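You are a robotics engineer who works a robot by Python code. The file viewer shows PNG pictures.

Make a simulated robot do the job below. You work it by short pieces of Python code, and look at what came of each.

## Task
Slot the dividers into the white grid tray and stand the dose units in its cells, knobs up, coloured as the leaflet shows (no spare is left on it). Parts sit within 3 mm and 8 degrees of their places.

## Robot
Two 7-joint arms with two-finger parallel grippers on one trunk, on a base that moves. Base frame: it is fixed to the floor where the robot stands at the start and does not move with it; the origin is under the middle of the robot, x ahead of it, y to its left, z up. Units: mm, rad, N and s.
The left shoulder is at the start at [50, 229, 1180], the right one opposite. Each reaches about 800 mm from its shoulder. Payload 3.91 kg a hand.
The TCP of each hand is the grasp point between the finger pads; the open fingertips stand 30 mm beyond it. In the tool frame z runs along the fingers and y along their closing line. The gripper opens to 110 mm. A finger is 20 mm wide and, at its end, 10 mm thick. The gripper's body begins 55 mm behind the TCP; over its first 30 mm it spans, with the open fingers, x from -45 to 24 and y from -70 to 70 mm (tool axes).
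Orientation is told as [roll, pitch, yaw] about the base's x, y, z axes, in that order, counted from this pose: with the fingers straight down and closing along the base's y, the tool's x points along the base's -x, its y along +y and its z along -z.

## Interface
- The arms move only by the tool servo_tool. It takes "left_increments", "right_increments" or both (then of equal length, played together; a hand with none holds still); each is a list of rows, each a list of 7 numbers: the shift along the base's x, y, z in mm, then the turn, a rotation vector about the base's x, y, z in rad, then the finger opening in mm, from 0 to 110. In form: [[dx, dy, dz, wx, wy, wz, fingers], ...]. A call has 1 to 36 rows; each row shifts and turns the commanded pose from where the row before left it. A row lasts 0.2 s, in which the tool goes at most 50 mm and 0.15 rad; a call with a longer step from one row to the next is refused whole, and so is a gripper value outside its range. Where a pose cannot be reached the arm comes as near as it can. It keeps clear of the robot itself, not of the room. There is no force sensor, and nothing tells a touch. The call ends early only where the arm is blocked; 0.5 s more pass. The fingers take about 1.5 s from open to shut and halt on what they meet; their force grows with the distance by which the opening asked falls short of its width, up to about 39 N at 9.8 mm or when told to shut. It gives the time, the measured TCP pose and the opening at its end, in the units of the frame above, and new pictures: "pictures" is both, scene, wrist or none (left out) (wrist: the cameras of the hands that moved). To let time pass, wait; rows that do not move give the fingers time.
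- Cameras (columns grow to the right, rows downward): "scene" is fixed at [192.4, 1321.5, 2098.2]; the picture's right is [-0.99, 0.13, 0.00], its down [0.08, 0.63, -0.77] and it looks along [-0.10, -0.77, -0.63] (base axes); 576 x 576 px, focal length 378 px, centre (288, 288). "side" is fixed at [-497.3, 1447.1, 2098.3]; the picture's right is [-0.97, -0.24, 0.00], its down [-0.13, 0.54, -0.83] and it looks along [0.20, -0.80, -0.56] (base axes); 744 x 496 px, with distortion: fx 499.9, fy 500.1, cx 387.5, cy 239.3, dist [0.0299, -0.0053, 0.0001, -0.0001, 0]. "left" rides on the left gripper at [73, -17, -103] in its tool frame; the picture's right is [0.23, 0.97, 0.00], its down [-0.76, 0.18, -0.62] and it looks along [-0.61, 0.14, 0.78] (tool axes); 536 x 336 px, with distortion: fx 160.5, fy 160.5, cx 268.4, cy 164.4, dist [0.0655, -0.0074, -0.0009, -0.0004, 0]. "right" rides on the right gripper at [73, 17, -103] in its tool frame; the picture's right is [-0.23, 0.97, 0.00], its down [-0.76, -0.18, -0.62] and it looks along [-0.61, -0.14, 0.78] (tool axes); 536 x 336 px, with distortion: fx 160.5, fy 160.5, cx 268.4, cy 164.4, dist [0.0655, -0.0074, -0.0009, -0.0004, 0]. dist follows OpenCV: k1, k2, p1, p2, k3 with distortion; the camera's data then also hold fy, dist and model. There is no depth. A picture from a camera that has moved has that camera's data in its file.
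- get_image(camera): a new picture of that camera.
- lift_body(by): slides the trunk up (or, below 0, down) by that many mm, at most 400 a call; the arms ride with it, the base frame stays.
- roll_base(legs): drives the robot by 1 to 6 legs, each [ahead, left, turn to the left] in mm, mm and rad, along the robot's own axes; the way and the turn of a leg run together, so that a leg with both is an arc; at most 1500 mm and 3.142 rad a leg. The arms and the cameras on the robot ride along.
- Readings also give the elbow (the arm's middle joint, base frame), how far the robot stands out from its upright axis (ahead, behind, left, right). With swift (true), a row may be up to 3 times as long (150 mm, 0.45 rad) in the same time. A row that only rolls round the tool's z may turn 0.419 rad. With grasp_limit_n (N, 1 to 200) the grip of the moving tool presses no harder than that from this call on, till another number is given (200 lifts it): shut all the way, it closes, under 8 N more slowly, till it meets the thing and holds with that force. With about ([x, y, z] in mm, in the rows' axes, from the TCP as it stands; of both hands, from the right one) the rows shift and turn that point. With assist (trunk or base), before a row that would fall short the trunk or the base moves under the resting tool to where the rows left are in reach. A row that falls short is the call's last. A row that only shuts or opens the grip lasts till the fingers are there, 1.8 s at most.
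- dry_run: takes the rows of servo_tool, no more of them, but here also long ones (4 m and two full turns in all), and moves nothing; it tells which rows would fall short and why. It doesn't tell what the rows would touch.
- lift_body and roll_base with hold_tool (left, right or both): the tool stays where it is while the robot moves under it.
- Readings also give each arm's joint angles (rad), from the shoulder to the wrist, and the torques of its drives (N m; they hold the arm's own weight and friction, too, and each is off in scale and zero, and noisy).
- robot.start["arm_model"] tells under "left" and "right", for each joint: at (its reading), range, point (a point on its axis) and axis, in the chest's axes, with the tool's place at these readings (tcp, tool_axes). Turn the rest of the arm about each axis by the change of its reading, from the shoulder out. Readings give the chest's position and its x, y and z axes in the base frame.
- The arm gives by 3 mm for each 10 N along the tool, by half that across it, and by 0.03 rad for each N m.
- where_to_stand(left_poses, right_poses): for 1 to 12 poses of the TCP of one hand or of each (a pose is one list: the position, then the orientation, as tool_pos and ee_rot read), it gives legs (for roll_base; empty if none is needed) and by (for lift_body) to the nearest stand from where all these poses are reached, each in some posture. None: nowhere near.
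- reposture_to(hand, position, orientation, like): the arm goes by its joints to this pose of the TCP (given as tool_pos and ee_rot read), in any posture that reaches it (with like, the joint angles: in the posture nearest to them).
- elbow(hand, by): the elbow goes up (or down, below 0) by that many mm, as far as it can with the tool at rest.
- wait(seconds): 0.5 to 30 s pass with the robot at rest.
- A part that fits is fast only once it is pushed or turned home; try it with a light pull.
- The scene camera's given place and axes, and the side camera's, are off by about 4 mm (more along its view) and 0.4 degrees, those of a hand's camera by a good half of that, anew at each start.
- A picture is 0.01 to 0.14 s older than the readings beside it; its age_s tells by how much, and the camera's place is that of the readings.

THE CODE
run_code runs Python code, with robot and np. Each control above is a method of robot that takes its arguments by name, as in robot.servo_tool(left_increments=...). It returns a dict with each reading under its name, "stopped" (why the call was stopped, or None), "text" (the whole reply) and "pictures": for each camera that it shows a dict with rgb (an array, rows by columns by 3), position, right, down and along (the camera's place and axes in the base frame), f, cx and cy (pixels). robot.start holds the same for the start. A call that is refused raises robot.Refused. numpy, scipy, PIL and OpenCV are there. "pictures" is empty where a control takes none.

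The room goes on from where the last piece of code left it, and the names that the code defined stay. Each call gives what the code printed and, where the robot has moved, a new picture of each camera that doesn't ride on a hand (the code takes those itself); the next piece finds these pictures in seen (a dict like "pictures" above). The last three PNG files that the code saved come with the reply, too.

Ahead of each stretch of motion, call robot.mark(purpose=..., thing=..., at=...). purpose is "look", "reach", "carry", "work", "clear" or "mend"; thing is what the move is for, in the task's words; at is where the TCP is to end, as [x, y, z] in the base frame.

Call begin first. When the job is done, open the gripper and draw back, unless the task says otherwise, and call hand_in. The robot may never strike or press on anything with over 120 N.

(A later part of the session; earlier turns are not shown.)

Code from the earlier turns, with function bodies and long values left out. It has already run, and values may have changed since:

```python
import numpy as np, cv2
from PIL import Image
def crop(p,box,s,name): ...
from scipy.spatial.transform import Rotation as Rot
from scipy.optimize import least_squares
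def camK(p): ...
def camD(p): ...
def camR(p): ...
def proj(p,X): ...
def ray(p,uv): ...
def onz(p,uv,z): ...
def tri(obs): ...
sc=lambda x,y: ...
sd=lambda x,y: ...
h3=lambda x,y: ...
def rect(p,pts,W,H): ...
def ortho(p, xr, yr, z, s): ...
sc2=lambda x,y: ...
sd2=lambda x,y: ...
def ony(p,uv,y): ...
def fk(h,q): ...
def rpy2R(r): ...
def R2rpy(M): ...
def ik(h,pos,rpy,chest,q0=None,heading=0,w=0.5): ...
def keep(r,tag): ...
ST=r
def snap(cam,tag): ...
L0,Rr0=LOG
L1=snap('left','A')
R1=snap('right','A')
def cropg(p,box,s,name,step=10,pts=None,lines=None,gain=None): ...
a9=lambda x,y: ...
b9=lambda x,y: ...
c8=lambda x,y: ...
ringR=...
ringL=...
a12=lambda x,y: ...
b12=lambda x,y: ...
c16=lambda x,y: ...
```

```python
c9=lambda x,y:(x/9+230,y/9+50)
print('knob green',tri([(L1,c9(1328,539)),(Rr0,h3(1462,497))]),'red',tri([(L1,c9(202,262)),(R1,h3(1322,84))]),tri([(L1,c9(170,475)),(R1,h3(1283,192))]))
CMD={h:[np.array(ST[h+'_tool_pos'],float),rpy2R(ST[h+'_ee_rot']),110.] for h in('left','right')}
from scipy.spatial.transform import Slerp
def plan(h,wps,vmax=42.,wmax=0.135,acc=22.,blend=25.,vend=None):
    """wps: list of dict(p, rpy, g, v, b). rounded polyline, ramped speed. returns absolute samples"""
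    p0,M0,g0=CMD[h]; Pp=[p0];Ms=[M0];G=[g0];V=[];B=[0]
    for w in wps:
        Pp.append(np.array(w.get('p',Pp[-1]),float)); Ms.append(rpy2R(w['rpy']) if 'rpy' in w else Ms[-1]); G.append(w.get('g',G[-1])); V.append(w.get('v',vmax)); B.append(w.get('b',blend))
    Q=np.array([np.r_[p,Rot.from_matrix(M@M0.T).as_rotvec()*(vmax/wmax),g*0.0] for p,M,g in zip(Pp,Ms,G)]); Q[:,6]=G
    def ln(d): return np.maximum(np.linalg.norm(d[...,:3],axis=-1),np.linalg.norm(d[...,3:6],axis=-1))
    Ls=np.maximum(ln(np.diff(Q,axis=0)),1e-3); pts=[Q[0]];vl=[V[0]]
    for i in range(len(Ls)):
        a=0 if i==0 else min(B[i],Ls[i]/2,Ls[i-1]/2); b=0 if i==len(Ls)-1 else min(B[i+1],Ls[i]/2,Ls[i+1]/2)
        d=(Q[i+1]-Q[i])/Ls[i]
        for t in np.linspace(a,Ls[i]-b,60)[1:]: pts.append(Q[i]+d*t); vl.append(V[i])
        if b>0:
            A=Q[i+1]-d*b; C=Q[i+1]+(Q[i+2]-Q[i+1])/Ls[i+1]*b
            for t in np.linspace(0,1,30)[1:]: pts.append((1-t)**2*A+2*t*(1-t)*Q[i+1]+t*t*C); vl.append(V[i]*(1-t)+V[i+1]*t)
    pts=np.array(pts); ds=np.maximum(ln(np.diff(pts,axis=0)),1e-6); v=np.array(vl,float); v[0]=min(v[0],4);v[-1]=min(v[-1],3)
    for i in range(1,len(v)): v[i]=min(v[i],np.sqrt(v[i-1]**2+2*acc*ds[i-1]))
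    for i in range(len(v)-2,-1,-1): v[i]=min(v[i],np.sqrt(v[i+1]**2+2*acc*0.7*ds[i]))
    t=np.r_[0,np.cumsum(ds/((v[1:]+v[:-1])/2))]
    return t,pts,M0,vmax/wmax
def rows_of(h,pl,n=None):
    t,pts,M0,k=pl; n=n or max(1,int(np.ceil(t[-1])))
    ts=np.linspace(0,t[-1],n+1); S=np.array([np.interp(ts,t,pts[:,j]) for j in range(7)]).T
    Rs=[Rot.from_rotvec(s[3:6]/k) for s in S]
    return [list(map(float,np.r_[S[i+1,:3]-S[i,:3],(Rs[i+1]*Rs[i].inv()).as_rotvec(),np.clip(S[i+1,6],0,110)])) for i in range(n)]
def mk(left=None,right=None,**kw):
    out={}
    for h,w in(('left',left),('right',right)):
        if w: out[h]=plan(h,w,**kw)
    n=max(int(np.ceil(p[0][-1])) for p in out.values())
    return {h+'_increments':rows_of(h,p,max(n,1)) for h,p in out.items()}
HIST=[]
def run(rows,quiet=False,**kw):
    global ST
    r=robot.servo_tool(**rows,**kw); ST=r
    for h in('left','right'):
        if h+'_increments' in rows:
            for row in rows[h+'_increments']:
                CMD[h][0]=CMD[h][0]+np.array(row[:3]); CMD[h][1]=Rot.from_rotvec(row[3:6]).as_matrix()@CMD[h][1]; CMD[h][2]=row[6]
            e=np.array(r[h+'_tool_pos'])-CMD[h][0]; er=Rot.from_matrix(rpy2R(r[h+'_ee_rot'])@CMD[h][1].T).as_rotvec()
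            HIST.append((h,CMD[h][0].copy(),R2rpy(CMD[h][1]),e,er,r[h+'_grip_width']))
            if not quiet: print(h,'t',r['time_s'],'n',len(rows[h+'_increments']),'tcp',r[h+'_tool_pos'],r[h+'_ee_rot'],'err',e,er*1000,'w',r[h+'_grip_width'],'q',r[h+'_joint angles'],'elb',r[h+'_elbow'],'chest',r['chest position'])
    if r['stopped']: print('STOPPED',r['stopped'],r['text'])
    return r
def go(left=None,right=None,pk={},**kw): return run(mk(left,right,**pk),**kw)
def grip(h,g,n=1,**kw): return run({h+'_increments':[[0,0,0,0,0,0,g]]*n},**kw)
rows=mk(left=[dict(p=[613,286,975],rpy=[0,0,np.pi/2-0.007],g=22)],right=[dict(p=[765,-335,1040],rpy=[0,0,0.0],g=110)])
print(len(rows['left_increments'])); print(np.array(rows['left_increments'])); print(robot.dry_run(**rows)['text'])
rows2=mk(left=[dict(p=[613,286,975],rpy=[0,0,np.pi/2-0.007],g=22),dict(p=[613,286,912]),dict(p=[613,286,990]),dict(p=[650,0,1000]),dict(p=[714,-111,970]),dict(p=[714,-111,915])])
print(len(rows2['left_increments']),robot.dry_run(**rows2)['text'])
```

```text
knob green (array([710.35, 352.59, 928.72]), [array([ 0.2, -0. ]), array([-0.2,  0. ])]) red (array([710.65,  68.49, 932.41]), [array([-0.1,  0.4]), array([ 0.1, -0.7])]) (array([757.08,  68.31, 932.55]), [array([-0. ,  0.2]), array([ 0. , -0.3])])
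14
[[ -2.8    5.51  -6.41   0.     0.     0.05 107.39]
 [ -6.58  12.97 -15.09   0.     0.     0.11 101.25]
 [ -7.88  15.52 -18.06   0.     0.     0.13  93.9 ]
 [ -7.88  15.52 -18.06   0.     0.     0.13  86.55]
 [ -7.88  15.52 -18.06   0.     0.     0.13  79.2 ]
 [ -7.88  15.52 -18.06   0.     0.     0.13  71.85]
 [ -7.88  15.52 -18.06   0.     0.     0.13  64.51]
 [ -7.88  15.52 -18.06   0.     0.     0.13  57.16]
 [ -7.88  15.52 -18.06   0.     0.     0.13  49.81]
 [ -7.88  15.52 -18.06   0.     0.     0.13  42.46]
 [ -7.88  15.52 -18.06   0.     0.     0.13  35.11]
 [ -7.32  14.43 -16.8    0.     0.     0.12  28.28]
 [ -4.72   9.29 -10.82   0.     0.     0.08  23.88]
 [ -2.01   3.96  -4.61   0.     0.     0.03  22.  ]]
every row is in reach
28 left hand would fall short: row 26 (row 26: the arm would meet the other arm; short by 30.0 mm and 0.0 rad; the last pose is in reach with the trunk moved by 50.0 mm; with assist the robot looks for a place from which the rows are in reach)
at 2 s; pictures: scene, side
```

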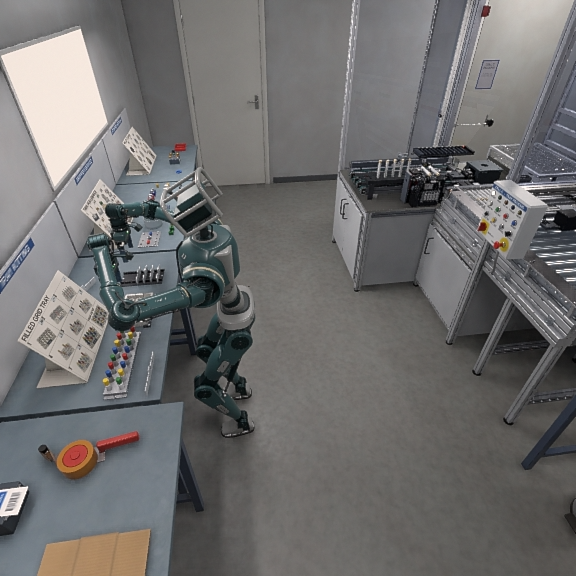

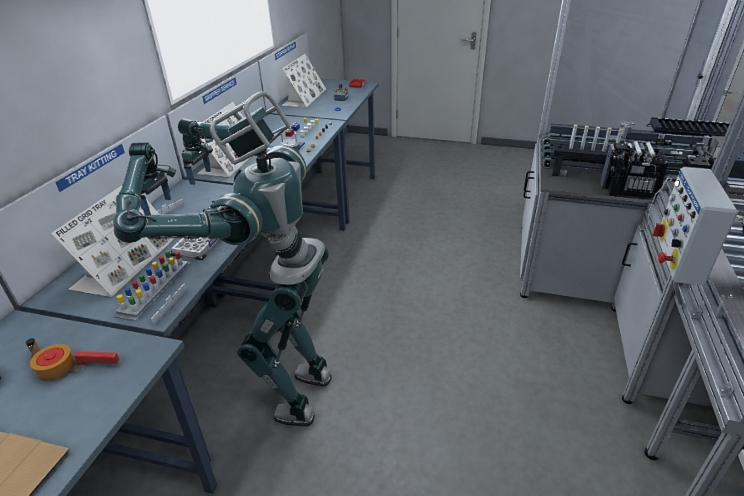

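```python
robot.mark(purpose='reach',thing='near long divider',at=[613,286,912])
run(rows)
L2=snap('left','B');R2=snap('right','B')
cropg(L2,(0,0,536,240),3,'a.png',step=50); cropg(R2,(0,0,536,240),3,'b.png',step=50)
for p in (L2,R2):
    M=rpy2R(p['rpy']); print(p['cam'],(p['position']-p['tcp'])@M)
```

```text
left t 5.8 n 14 tcp [614.3, 285.2, 974.9] [-0.004, 0.001, 1.565] err [ 1.3 -0.8 -0.1] [-1.03 -3.99  1.21] w 22.3 q [1.641, 1.648, -1.702, 2.367, -1.62, 1.531, -0.857] elb [374.5, 468.3, 1177.2] chest [328.3, -70.4, 1179.9]
right t 5.8 n 14 tcp [764.0, -334.9, 1039.2] [0.0, -0.001, -0.001] err [-1.   0.1 -0.8] [-0. -1. -1.] w 110.2 q [1.637, 1.012, -1.496, 1.885, -1.496, 1.686, -2.262] elb [559.1, -553.6, 1194.7] chest [328.3, -70.4, 1179.9]
left [  72.71  -17.03 -102.66]
right [  72.71   16.33 -103.57]
at 6 s; pictures: scene, side, a.png, b.png
```

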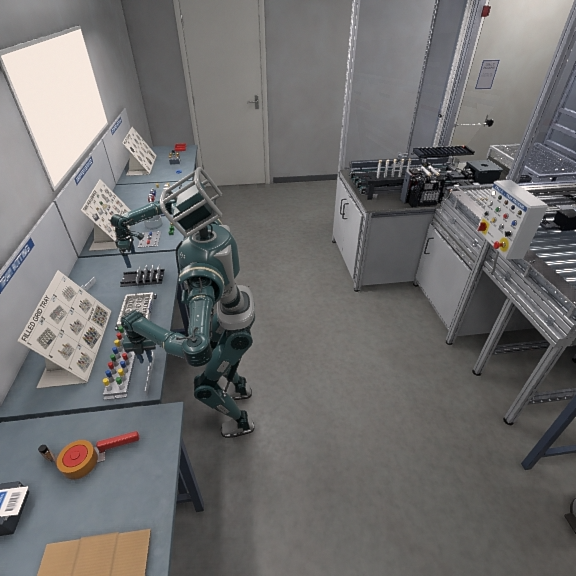

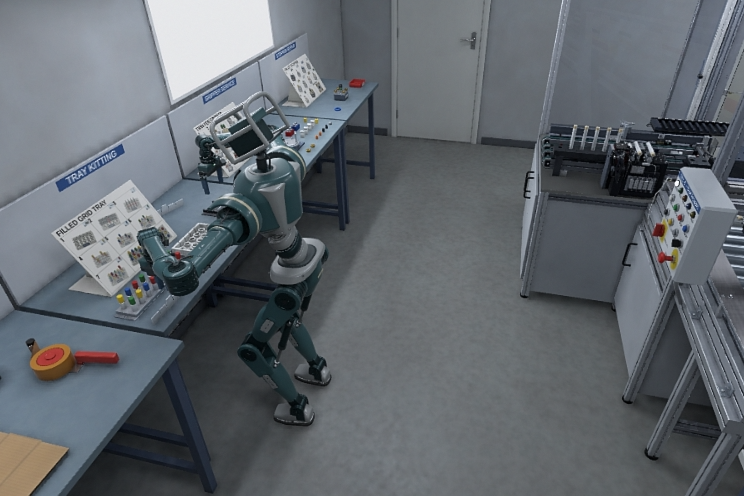

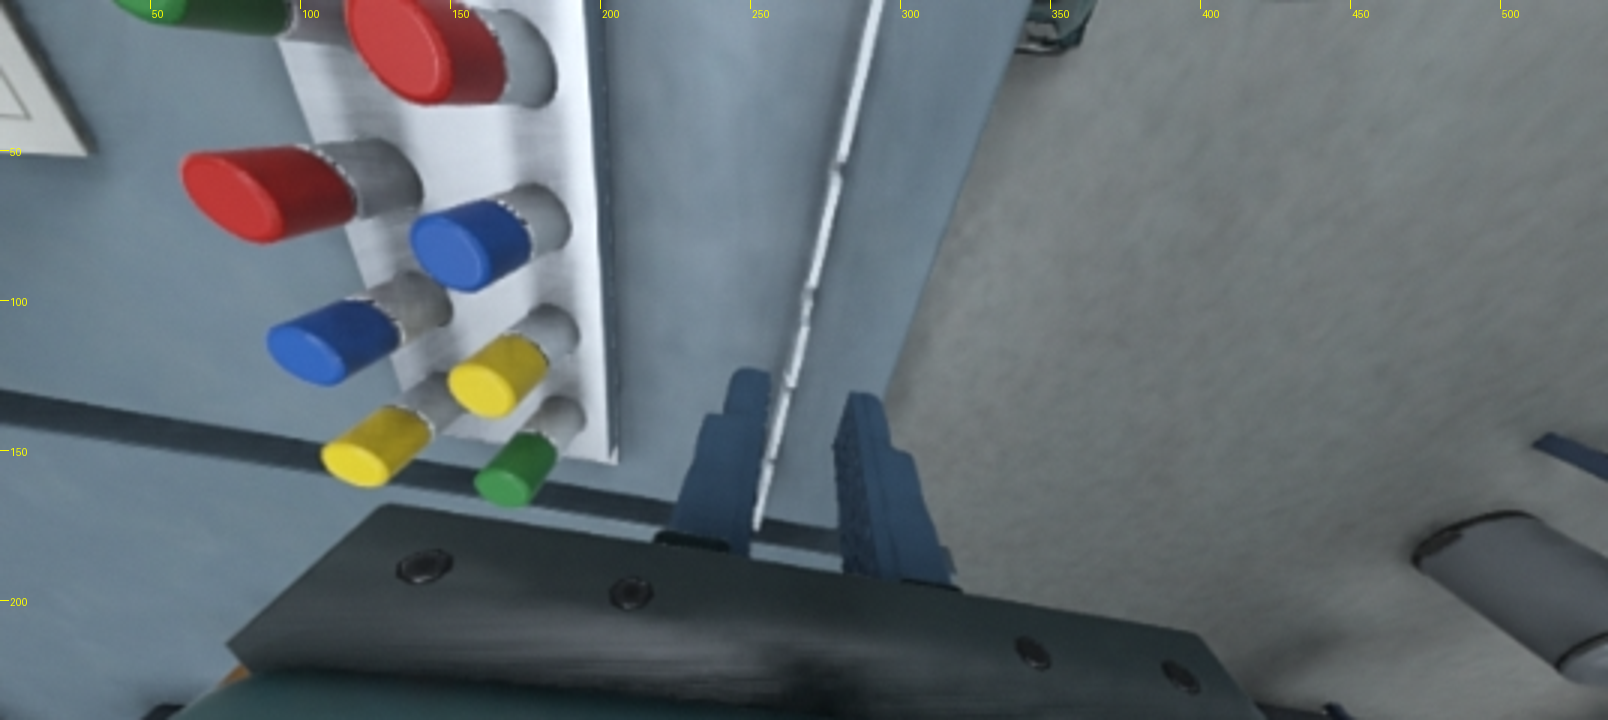

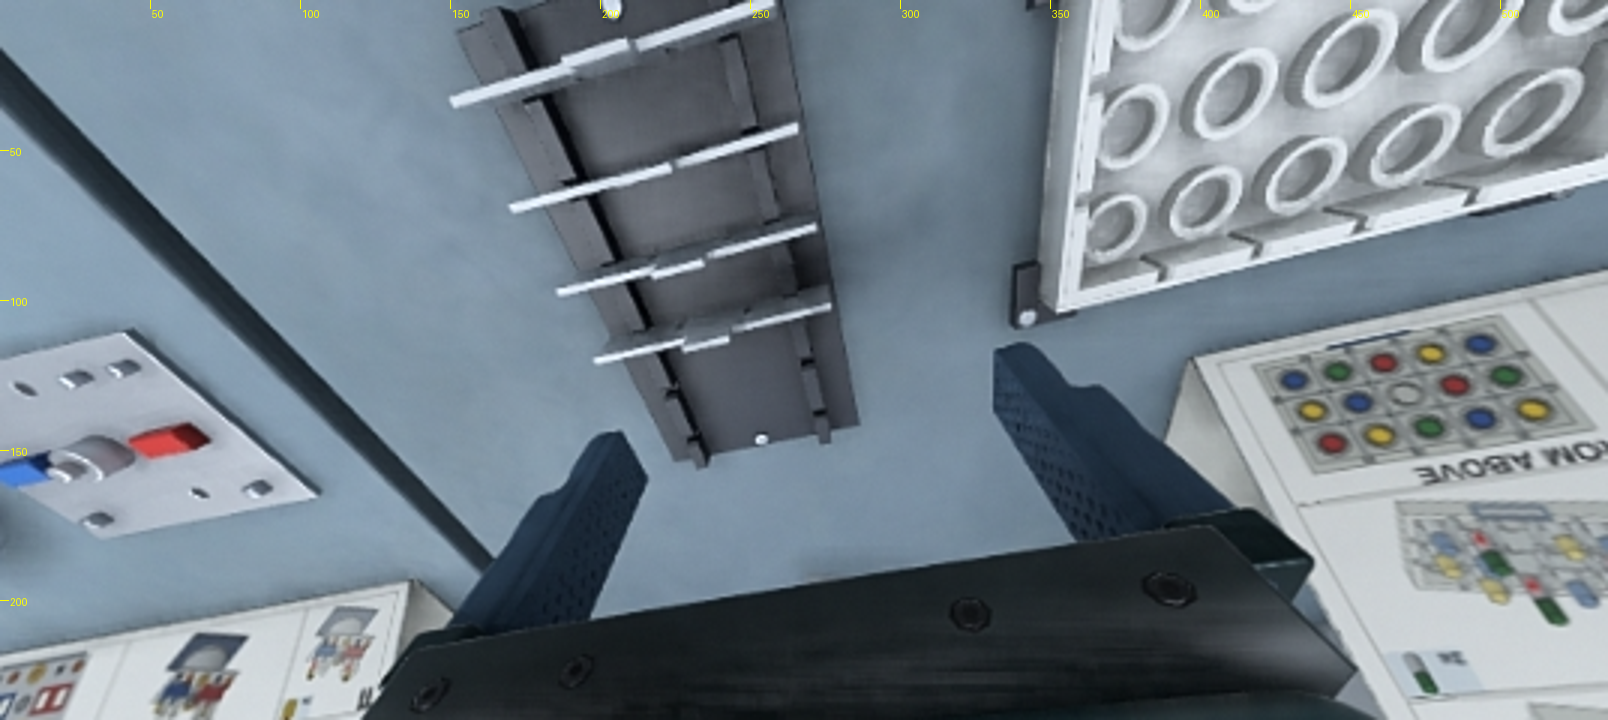

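```python
def tool2w(p,X): return p['tcp']+np.atleast_2d(X)@rpy2R(p['rpy']).T
def nomcam(p):
    q=dict(p); s=-1 if p['cam']=='left' else 1
    q['position']=tool2w(p,[73,17*s,-103])[0]; return q
def fingerlines(p):
    w=p['w']/2; ls=[]
    for s in(-1,1):
        pts=np.array([[10,s*w,-30],[10,s*w,30],[10,s*(w+10),30],[10,s*(w+10),-30]]); ls.append(proj(p,tool2w(p,pts)))
        pts=np.array([[10,s*w,30],[-10,s*w,30],[-10,s*w,-30]]); ls.append(proj(p,tool2w(p,pts)))
    return ls
dv=[proj(L2,[[612.5+t*0.0035,286+t,895.5] for t in np.linspace(-100,100,11)])]
cropg(L2,(215,80,325,200),10,'a.png',lines=fingerlines(L2),pts=proj(L2,[[613,273.3,907.5],[613,298.5,907.5],[613,267,895.5],[613,305,895.5],[613,343,895.5],[613,386,895.5]]))
cropg(L2,(215,80,325,200),10,'b.png')
cropg(R2,(330,0,536,120),7,'c.png',gain=(80,255))
def line_fit(p,v0,v1,u_of_v,half=5):
    g=p['rgb'].astype(float).mean(2); out=[]
    for v in range(v0,v1):
        u=int(round(u_of_v(v+.5)-.5)); s=g[v,u-half:u+half+1]; b=np.linspace(s[:2].mean(),s[-2:].mean(),len(s)); w=np.clip(s-b,0,None)
        out.append((u+.5+(w*np.arange(-half,half+1)).sum()/w.sum(),v+.5,w.sum()/w.max()))
    return np.array(out)
lf=line_fit(L2,2,90,lambda v:292-v*0.228)
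X=onz(L2,lf[:,:2],895.5); print(X[::8],lf[::8,2]); print(np.polyfit(X[:,1]-286,X[:,0],1)*[1000,1])
```

```text
[[616.5  192.84 895.5 ]
 [616.64 197.22 895.5 ]
 [616.6  201.79 895.5 ]
 [616.78 206.65 895.5 ]
 [616.78 211.72 895.5 ]
 [616.85 217.1  895.5 ]
 [616.88 222.77 895.5 ]
 [617.73 228.96 895.5 ]
 [617.01 235.16 895.5 ]
 [617.17 241.95 895.5 ]
 [617.15 249.12 895.5 ]] [4.02 4.15 4.08 3.91 3.66 3.8  3.71 3.38 3.6  3.39 3.39]
[ 13.07 617.81]
at 6 s; pictures: a.png, b.png, c.png
```

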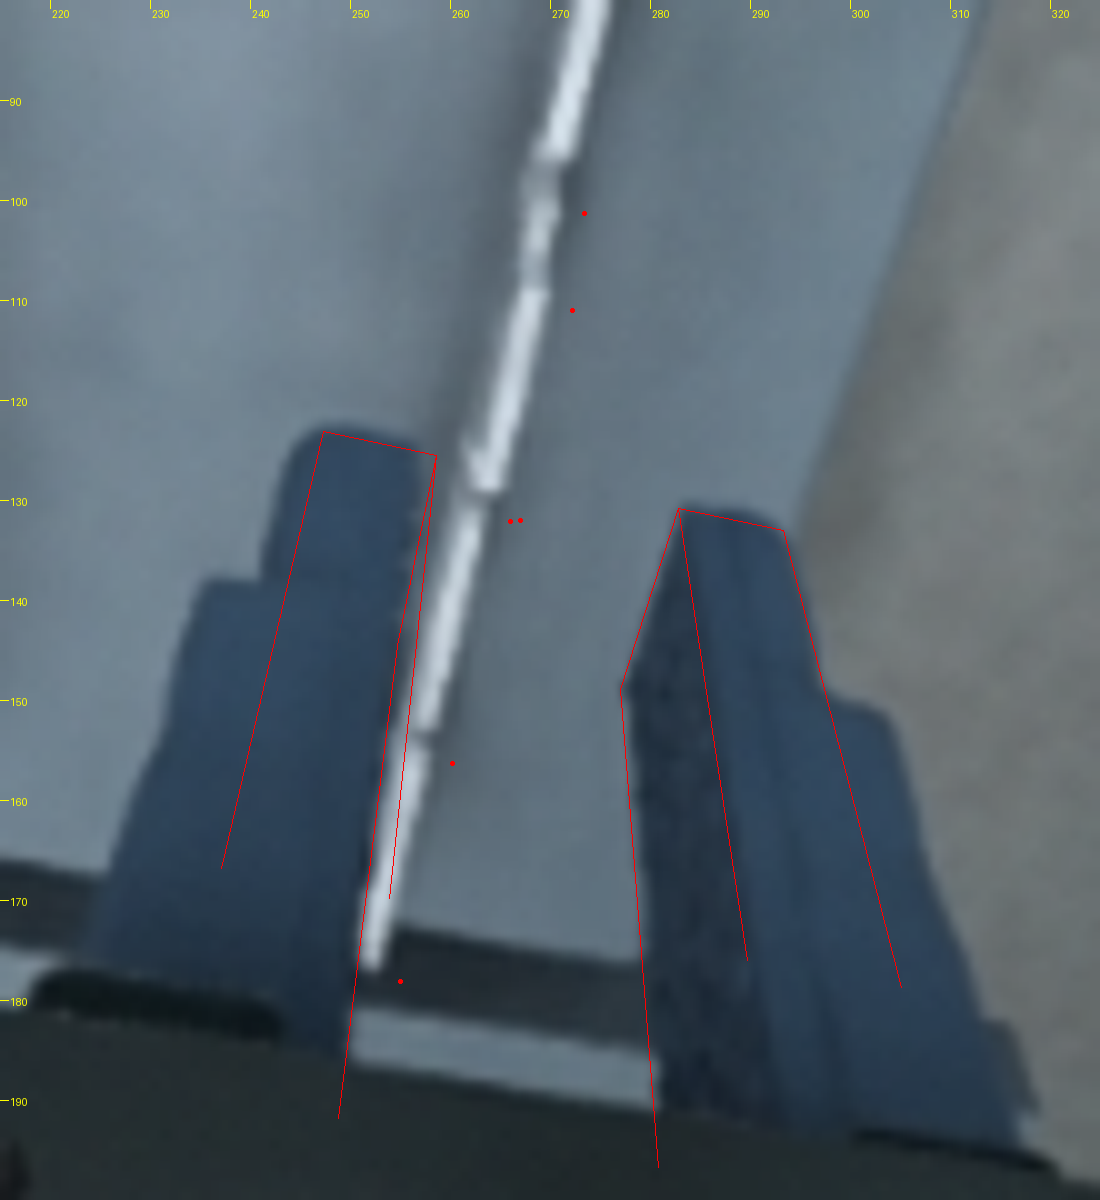

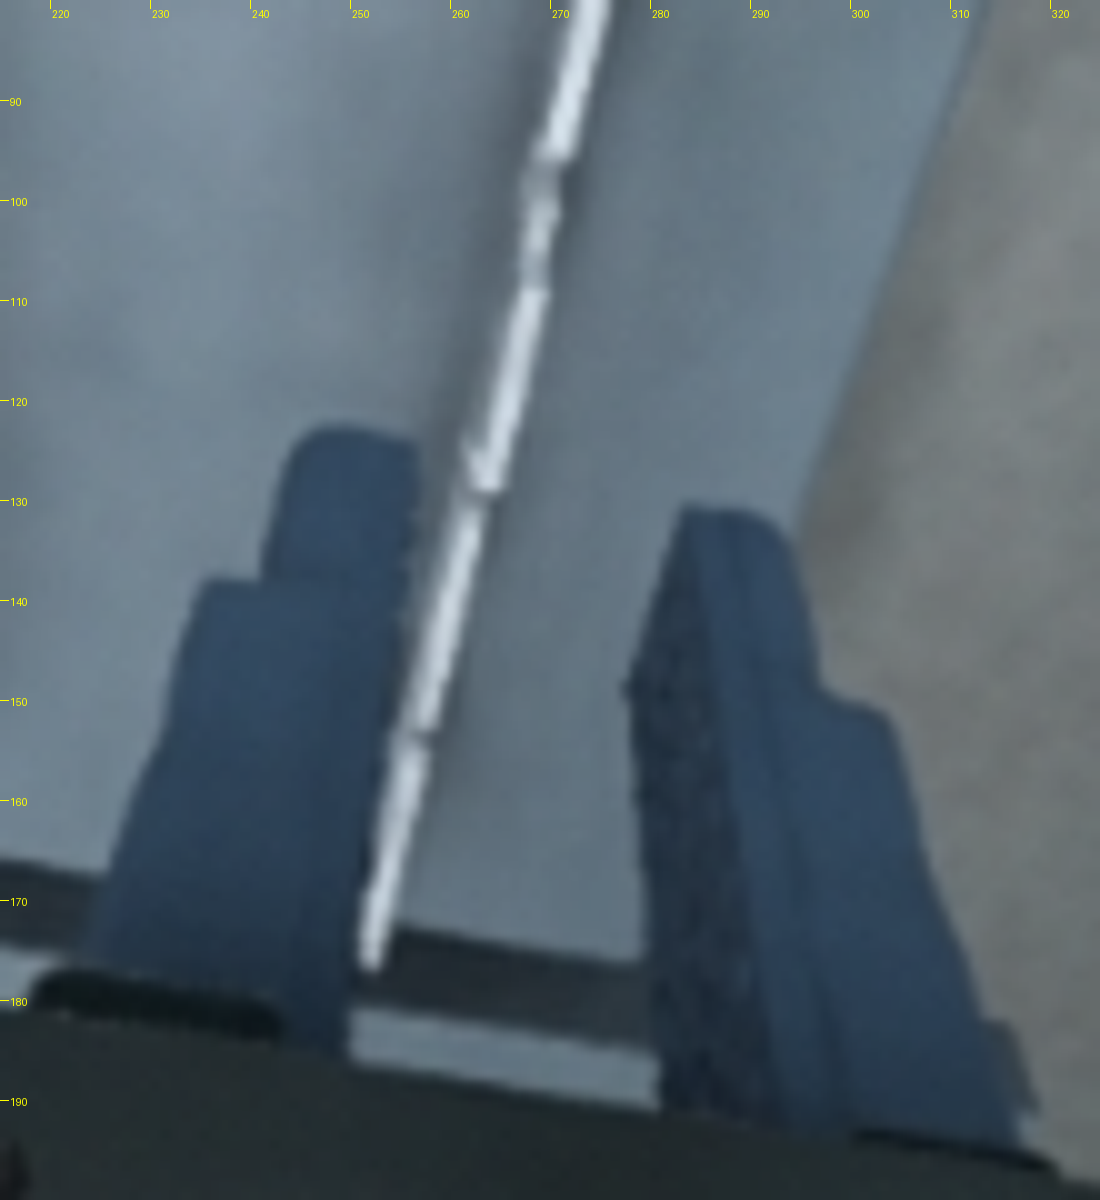

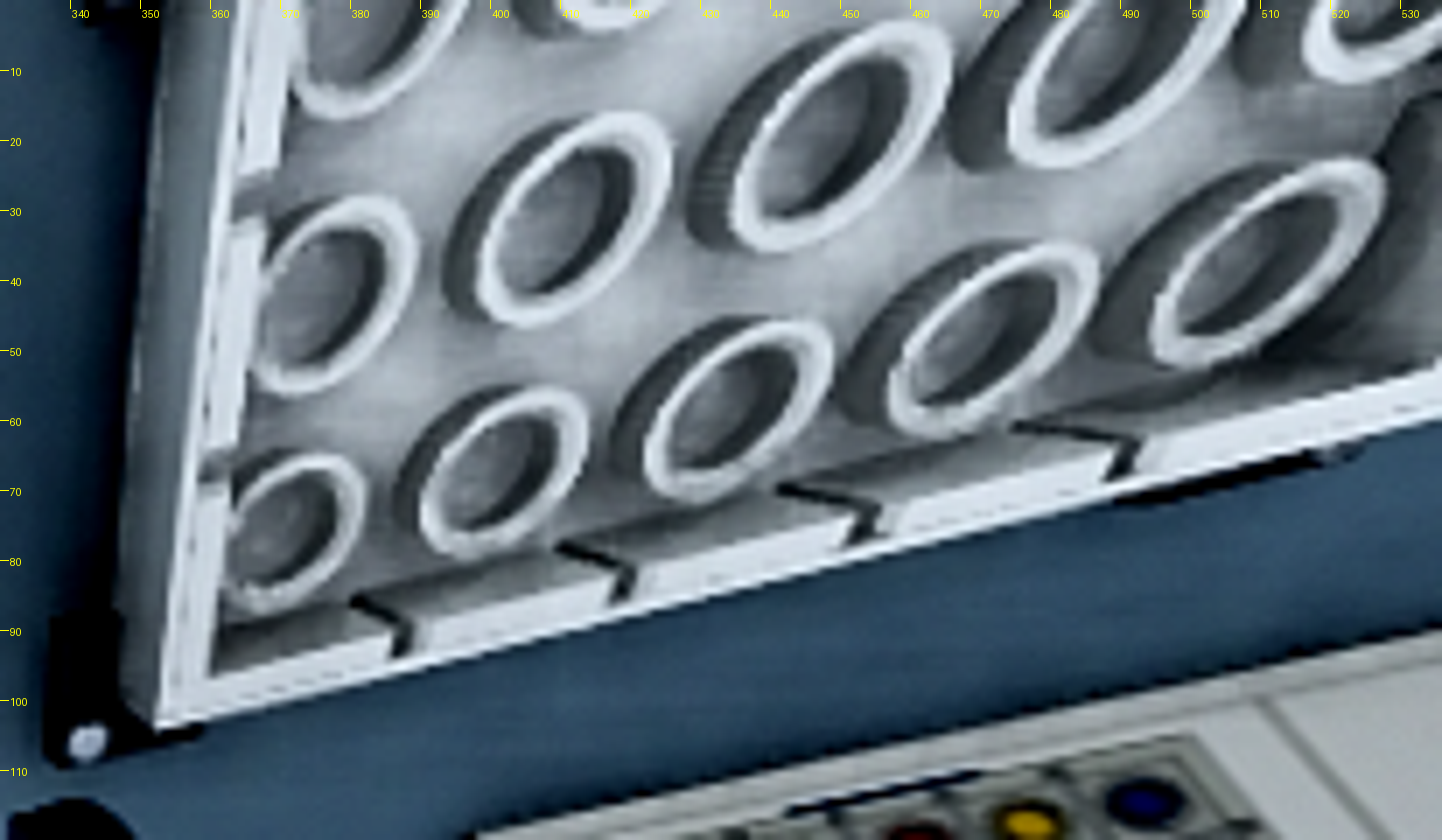

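```python
from scipy.ndimage import map_coordinates, gaussian_filter1d
def samp(img,uv,order=3):
    return map_coordinates(img,[uv[:,1]-0.5,uv[:,0]-0.5],order=order,mode='nearest',prefilter=False)
from scipy.ndimage import spline_filter
def gray(p):
    if 'g' not in p: p['g']=spline_filter(p['rgb'].astype(float).mean(2),3)
    return p['g']
def edges(p,img,X,N,pol,rng=2.0,minG=4):
    """X 3D pts on the edge, N 3D normal dirs; pol +1: brighter along N. returns uv found, 2D normal, strength, ok"""
    uv=proj(p,X); T=None
    n=proj(p,X+0.1*N)-uv; sc_=np.linalg.norm(n,axis=1); n/=sc_[:,None]
    s=np.arange(-rng-.5,rng+.51,0.1)
    U=uv[:,None,:]+s[None,:,None]*n[:,None,:]
    I=samp(img,U.reshape(-1,2)).reshape(len(uv),-1)
    G=np.gradient(I,0.1,axis=1)*pol; G=gaussian_filter1d(G,3,axis=1)
    k=G[:,5:-5].argmax(1)+5; g=G[np.arange(len(k)),k]
    ok=(k>5)&(k<len(s)-6)&(g>minG)&(uv[:,0]>2)&(uv[:,0]<img.shape[1]-2)&(uv[:,1]>2)&(uv[:,1]<img.shape[0]-2)
    return uv+s[k][:,None]*n,n,g,ok
def ringfit(p,c,ri=10.,ro=13.7,it=3,free=False):
    c=np.array(c,float); th=np.linspace(0,2*np.pi,48,endpoint=False); D=np.c_[np.cos(th),np.sin(th),0*th]
    for i in range(it):
        a,_,ga,oa=edges(p,gray(p),c+ri*D,D,+1,rng=2.2 if i==0 else 1.5); b,_,gb,ob=edges(p,gray(p),c+ro*D,D,-1,rng=2.2 if i==0 else 1.5)
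        ok=oa&ob
        if ok.sum()<20: return None
        A=onz(p,a,c[2])[:,:2];B=onz(p,b,c[2])[:,:2]
        def f(x): return np.r_[np.linalg.norm(A[ok]-x[:2],axis=1)-x[2],np.linalg.norm(B[ok]-x[:2],axis=1)-x[3]]
        r=least_squares(f,[c[0],c[1],ri,ro],loss='soft_l1',f_scale=0.25); c[:2]=r.x[:2]
        if free: ri,ro=r.x[2:]
    return c,r.x[2:],ok.sum(),np.sqrt(np.mean(r.fun**2))
def ringpos(i,j,T): # i row from near, j col from right
    cx,cy,z,a,pt=T; u=(i-1)*pt; v=(j-2)*pt
    return np.array([cx+u*np.cos(a)-v*np.sin(a),cy+u*np.sin(a)+v*np.cos(a),z])
T0=[732.6,-111.2,878.7,0,37.8]
Image.fromarray(ortho(R2,(690,810),(-225,-20),878.7,7)).save('a.png')
for p,off in((R1,[-3,0,0]),(L1,[3,0,0]),(R2,[-1.5,0,0])):
    print(p['cam'],p['tag'])
    for i in range(3):
        for j in range(5):
            print(i,j,ringfit(p,ringpos(i,j,T0)-np.array(off),free=True))
```

```text
right A
0 0 (array([ 697.57, -187.06,  878.7 ]), array([ 9.82, 13.84]), np.int64(48), np.float64(0.6712811279948188))
0 1 (array([ 697.15, -149.27,  878.7 ]), array([10.3 , 13.88]), np.int64(47), np.float64(0.48434103351608715))
0 2 (array([ 697.21, -111.58,  878.7 ]), array([10.42, 13.84]), np.int64(48), np.float64(0.3828487723927727))
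0 3 (array([697.27, -73.78, 878.7 ]), array([10.24, 13.78]), np.int64(48), np.float64(0.5008724274880233))
0 4 (array([697.29, -36.43, 878.7 ]), array([10.07, 13.68]), np.int64(48), np.float64(0.4784683168295329))
1 0 (array([ 735.24, -187.07,  878.7 ]), array([10.2 , 13.82]), np.int64(48), np.float64(0.4266079952697418))
1 1 (array([ 735.24, -149.25,  878.7 ]), array([10.17, 13.66]), np.int64(48), np.float64(0.4534380358427406))
1 2 (array([ 735.08, -111.32,  878.7 ]), array([10.25, 13.76]), np.int64(48), np.float64(0.2957876473406841))
1 3 (array([734.76, -73.66, 878.7 ]), array([10.04, 13.67]), np.int64(48), np.float64(0.32884539798149287))
1 4 (array([734.55, -36.19, 878.7 ]), array([ 9.93, 13.67]), np.int64(48), np.float64(0.34975075646008685))
2 0 (array([ 772.98, -186.87,  878.7 ]), array([10.03, 13.91]), np.int64(48), np.float64(0.37422415043434093))
2 1 (array([ 772.95, -149.05,  878.7 ]), array([10.3 , 13.86]), np.int64(48), np.float64(0.5517921063542647))
2 2 (array([ 772.93, -111.47,  878.7 ]), array([10.08, 13.94]), np.int64(48), np.float64(0.4748612737531881))
2 3 (array([772.64, -73.49, 878.7 ]), array([10.05, 13.86]), np.int64(47), np.float64(0.5194346363270101))
2 4 (array([772.66, -36.14, 878.7 ]), array([10.11, 13.96]), np.int64(48), np.float64(0.3690754898989768))
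left A
0 0 (array([ 693.37, -186.55,  878.7 ]), array([ 9.63, 14.09]), np.int64(48), np.float64(0.520662862532179))
0 1 (array([ 693.44, -148.82,  878.7 ]), array([ 9.7 , 13.91]), np.int64(48), np.float64(0.40456639164230973))
0 2 (array([ 693.52, -111.17,  878.7 ]), array([ 9.74, 13.98]), np.int64(48), np.float64(0.40922916522790803))
0 3 (array([693.56, -73.32, 878.7 ]), array([10.08, 13.93]), np.int64(48), np.float64(0.3845508712471995))
0 4 (array([693.57, -35.85, 878.7 ]), array([ 9.85, 13.77]), np.int64(48), np.float64(0.4790166764885055))
1 0 (array([ 731.31, -186.41,  878.7 ]), array([ 9.68, 14.05]), np.int64(48), np.float64(0.4341162529072607))
1 1 (array([ 731.26, -148.75,  878.7 ]), array([ 9.71, 14.03]), np.int64(48), np.float64(0.4301794514634262))
1 2 (array([ 731.26, -110.98,  878.7 ]), array([ 9.78, 14.03]), np.int64(48), np.float64(0.3749266059870961))
1 3 (array([731.2 , -73.13, 878.7 ]), array([ 9.74, 14.14]), np.int64(48), np.float64(0.406617611169391))
1 4 (array([731.14, -35.62, 878.7 ]), array([ 9.74, 13.67]), np.int64(48), np.float64(0.45650884972476075))
2 0 (array([ 768.9, -186.3,  878.7]), array([ 9.61, 14.12]), np.int64(48), np.float64(0.44219965789698157))
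2 1 (array([ 768.86, -148.72,  878.7 ]), array([ 9.6 , 14.11]), np.int64(48), np.float64(0.42143875121287705))
2 2 (array([ 768.98, -110.99,  878.7 ]), array([ 9.59, 13.99]), np.int64(46), np.float64(0.3925823954241187))
2 3 (array([769.22, -73.12, 878.7 ]), array([ 9.79, 14.1 ]), np.int64(47), np.float64(0.4669143429289623))
2 4 (array([769.04, -35.59, 878.7 ]), array([ 9.59, 13.84]), np.int64(48), np.float64(0.4612705936214863))
right B
0 0 None
0 1 None
0 2 None
0 3 None
0 4 None
1 0 (array([ 735.34, -187.89,  878.7 ]), array([ 9.68, 13.88]), np.int64(39), np.float64(0.5071173349510976))
1 1 (array([ 735.13, -150.26,  878.7 ]), array([ 9.64, 13.78]), np.int64(47), np.float64(0.47510661437286994))
1 2 (array([ 735.13, -112.6 ,  878.7 ]), array([ 9.7 , 13.73]), np.int64(48), np.float64(0.4815071329461445))
1 3 None
1 4 None
2 0 (array([ 772.99, -187.81,  878.7 ]), array([ 9.66, 13.88]), np.int64(38), np.float64(0.6963929781742093))
2 1 (array([ 772.91, -150.13,  878.7 ]), array([ 9.66, 13.85]), np.int64(47), np.float64(0.47498850942168785))
2 2 (array([ 772.76, -112.72,  878.7 ]), array([ 9.69, 13.53]), np.int64(44), np.float64(0.6024182794426078))
2 3 (array([772.71, -75.13, 878.7 ]), array([ 9.75, 13.39]), np.int64(41), np.float64(0.585570082329608))
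2 4 (array([772.69, -37.38, 878.7 ]), array([ 9.62, 13.83]), np.int64(47), np.float64(0.5393958030987435))
at 6 s; pictures: a.png
```

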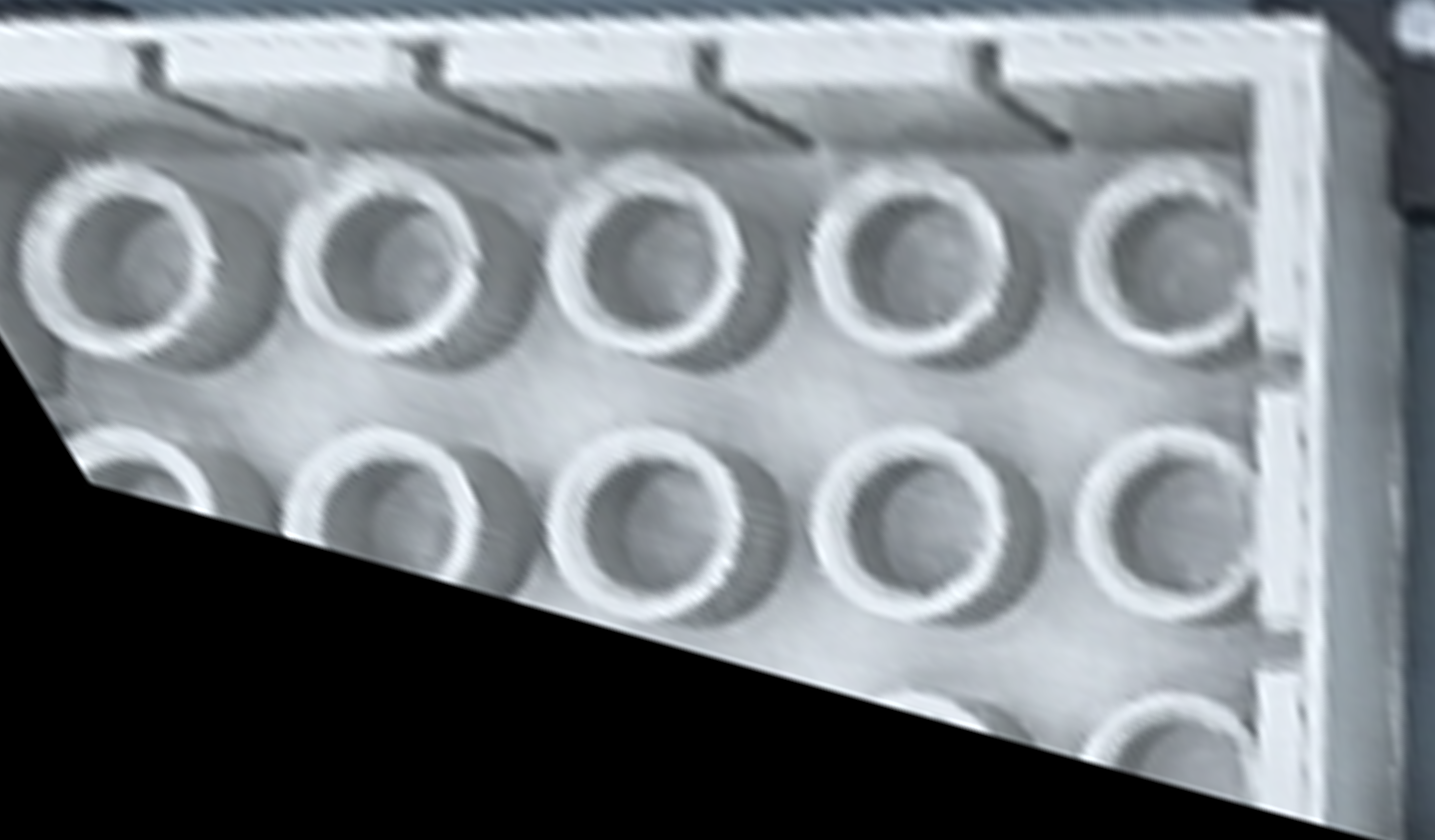

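```python
def cat(ims,name,vert=False):
    if vert:
        W=max(i.width for i in ims);H=sum(i.height for i in ims); o=Image.new('RGB',(W,H));y=0
        for i in ims:o.paste(i,(0,y));y+=i.height
    else:
        W=sum(i.width for i in ims);H=max(i.height for i in ims); o=Image.new('RGB',(W,H));x=0
        for i in ims:o.paste(i,(x,0));x+=i.width
    o.save(name)
cat([cropg(L1,(160,100,220,180),12,None,gain=(0,160),lines=fingerlines(L1)),cropg(L1,(310,130,370,210),12,None,gain=(0,160),lines=fingerlines(L1))],'a.png')
cat([cropg(R2,(170,130,230,210),12,None,gain=(0,160),lines=fingerlines(R2)),cropg(R2,(320,105,380,185),12,None,gain=(0,160),lines=fingerlines(R2))],'b.png')
cropg(R2,(140,0,300,160),8,'c.png')
```

```text
at 6 s; pictures: a.png, b.png, c.png
```

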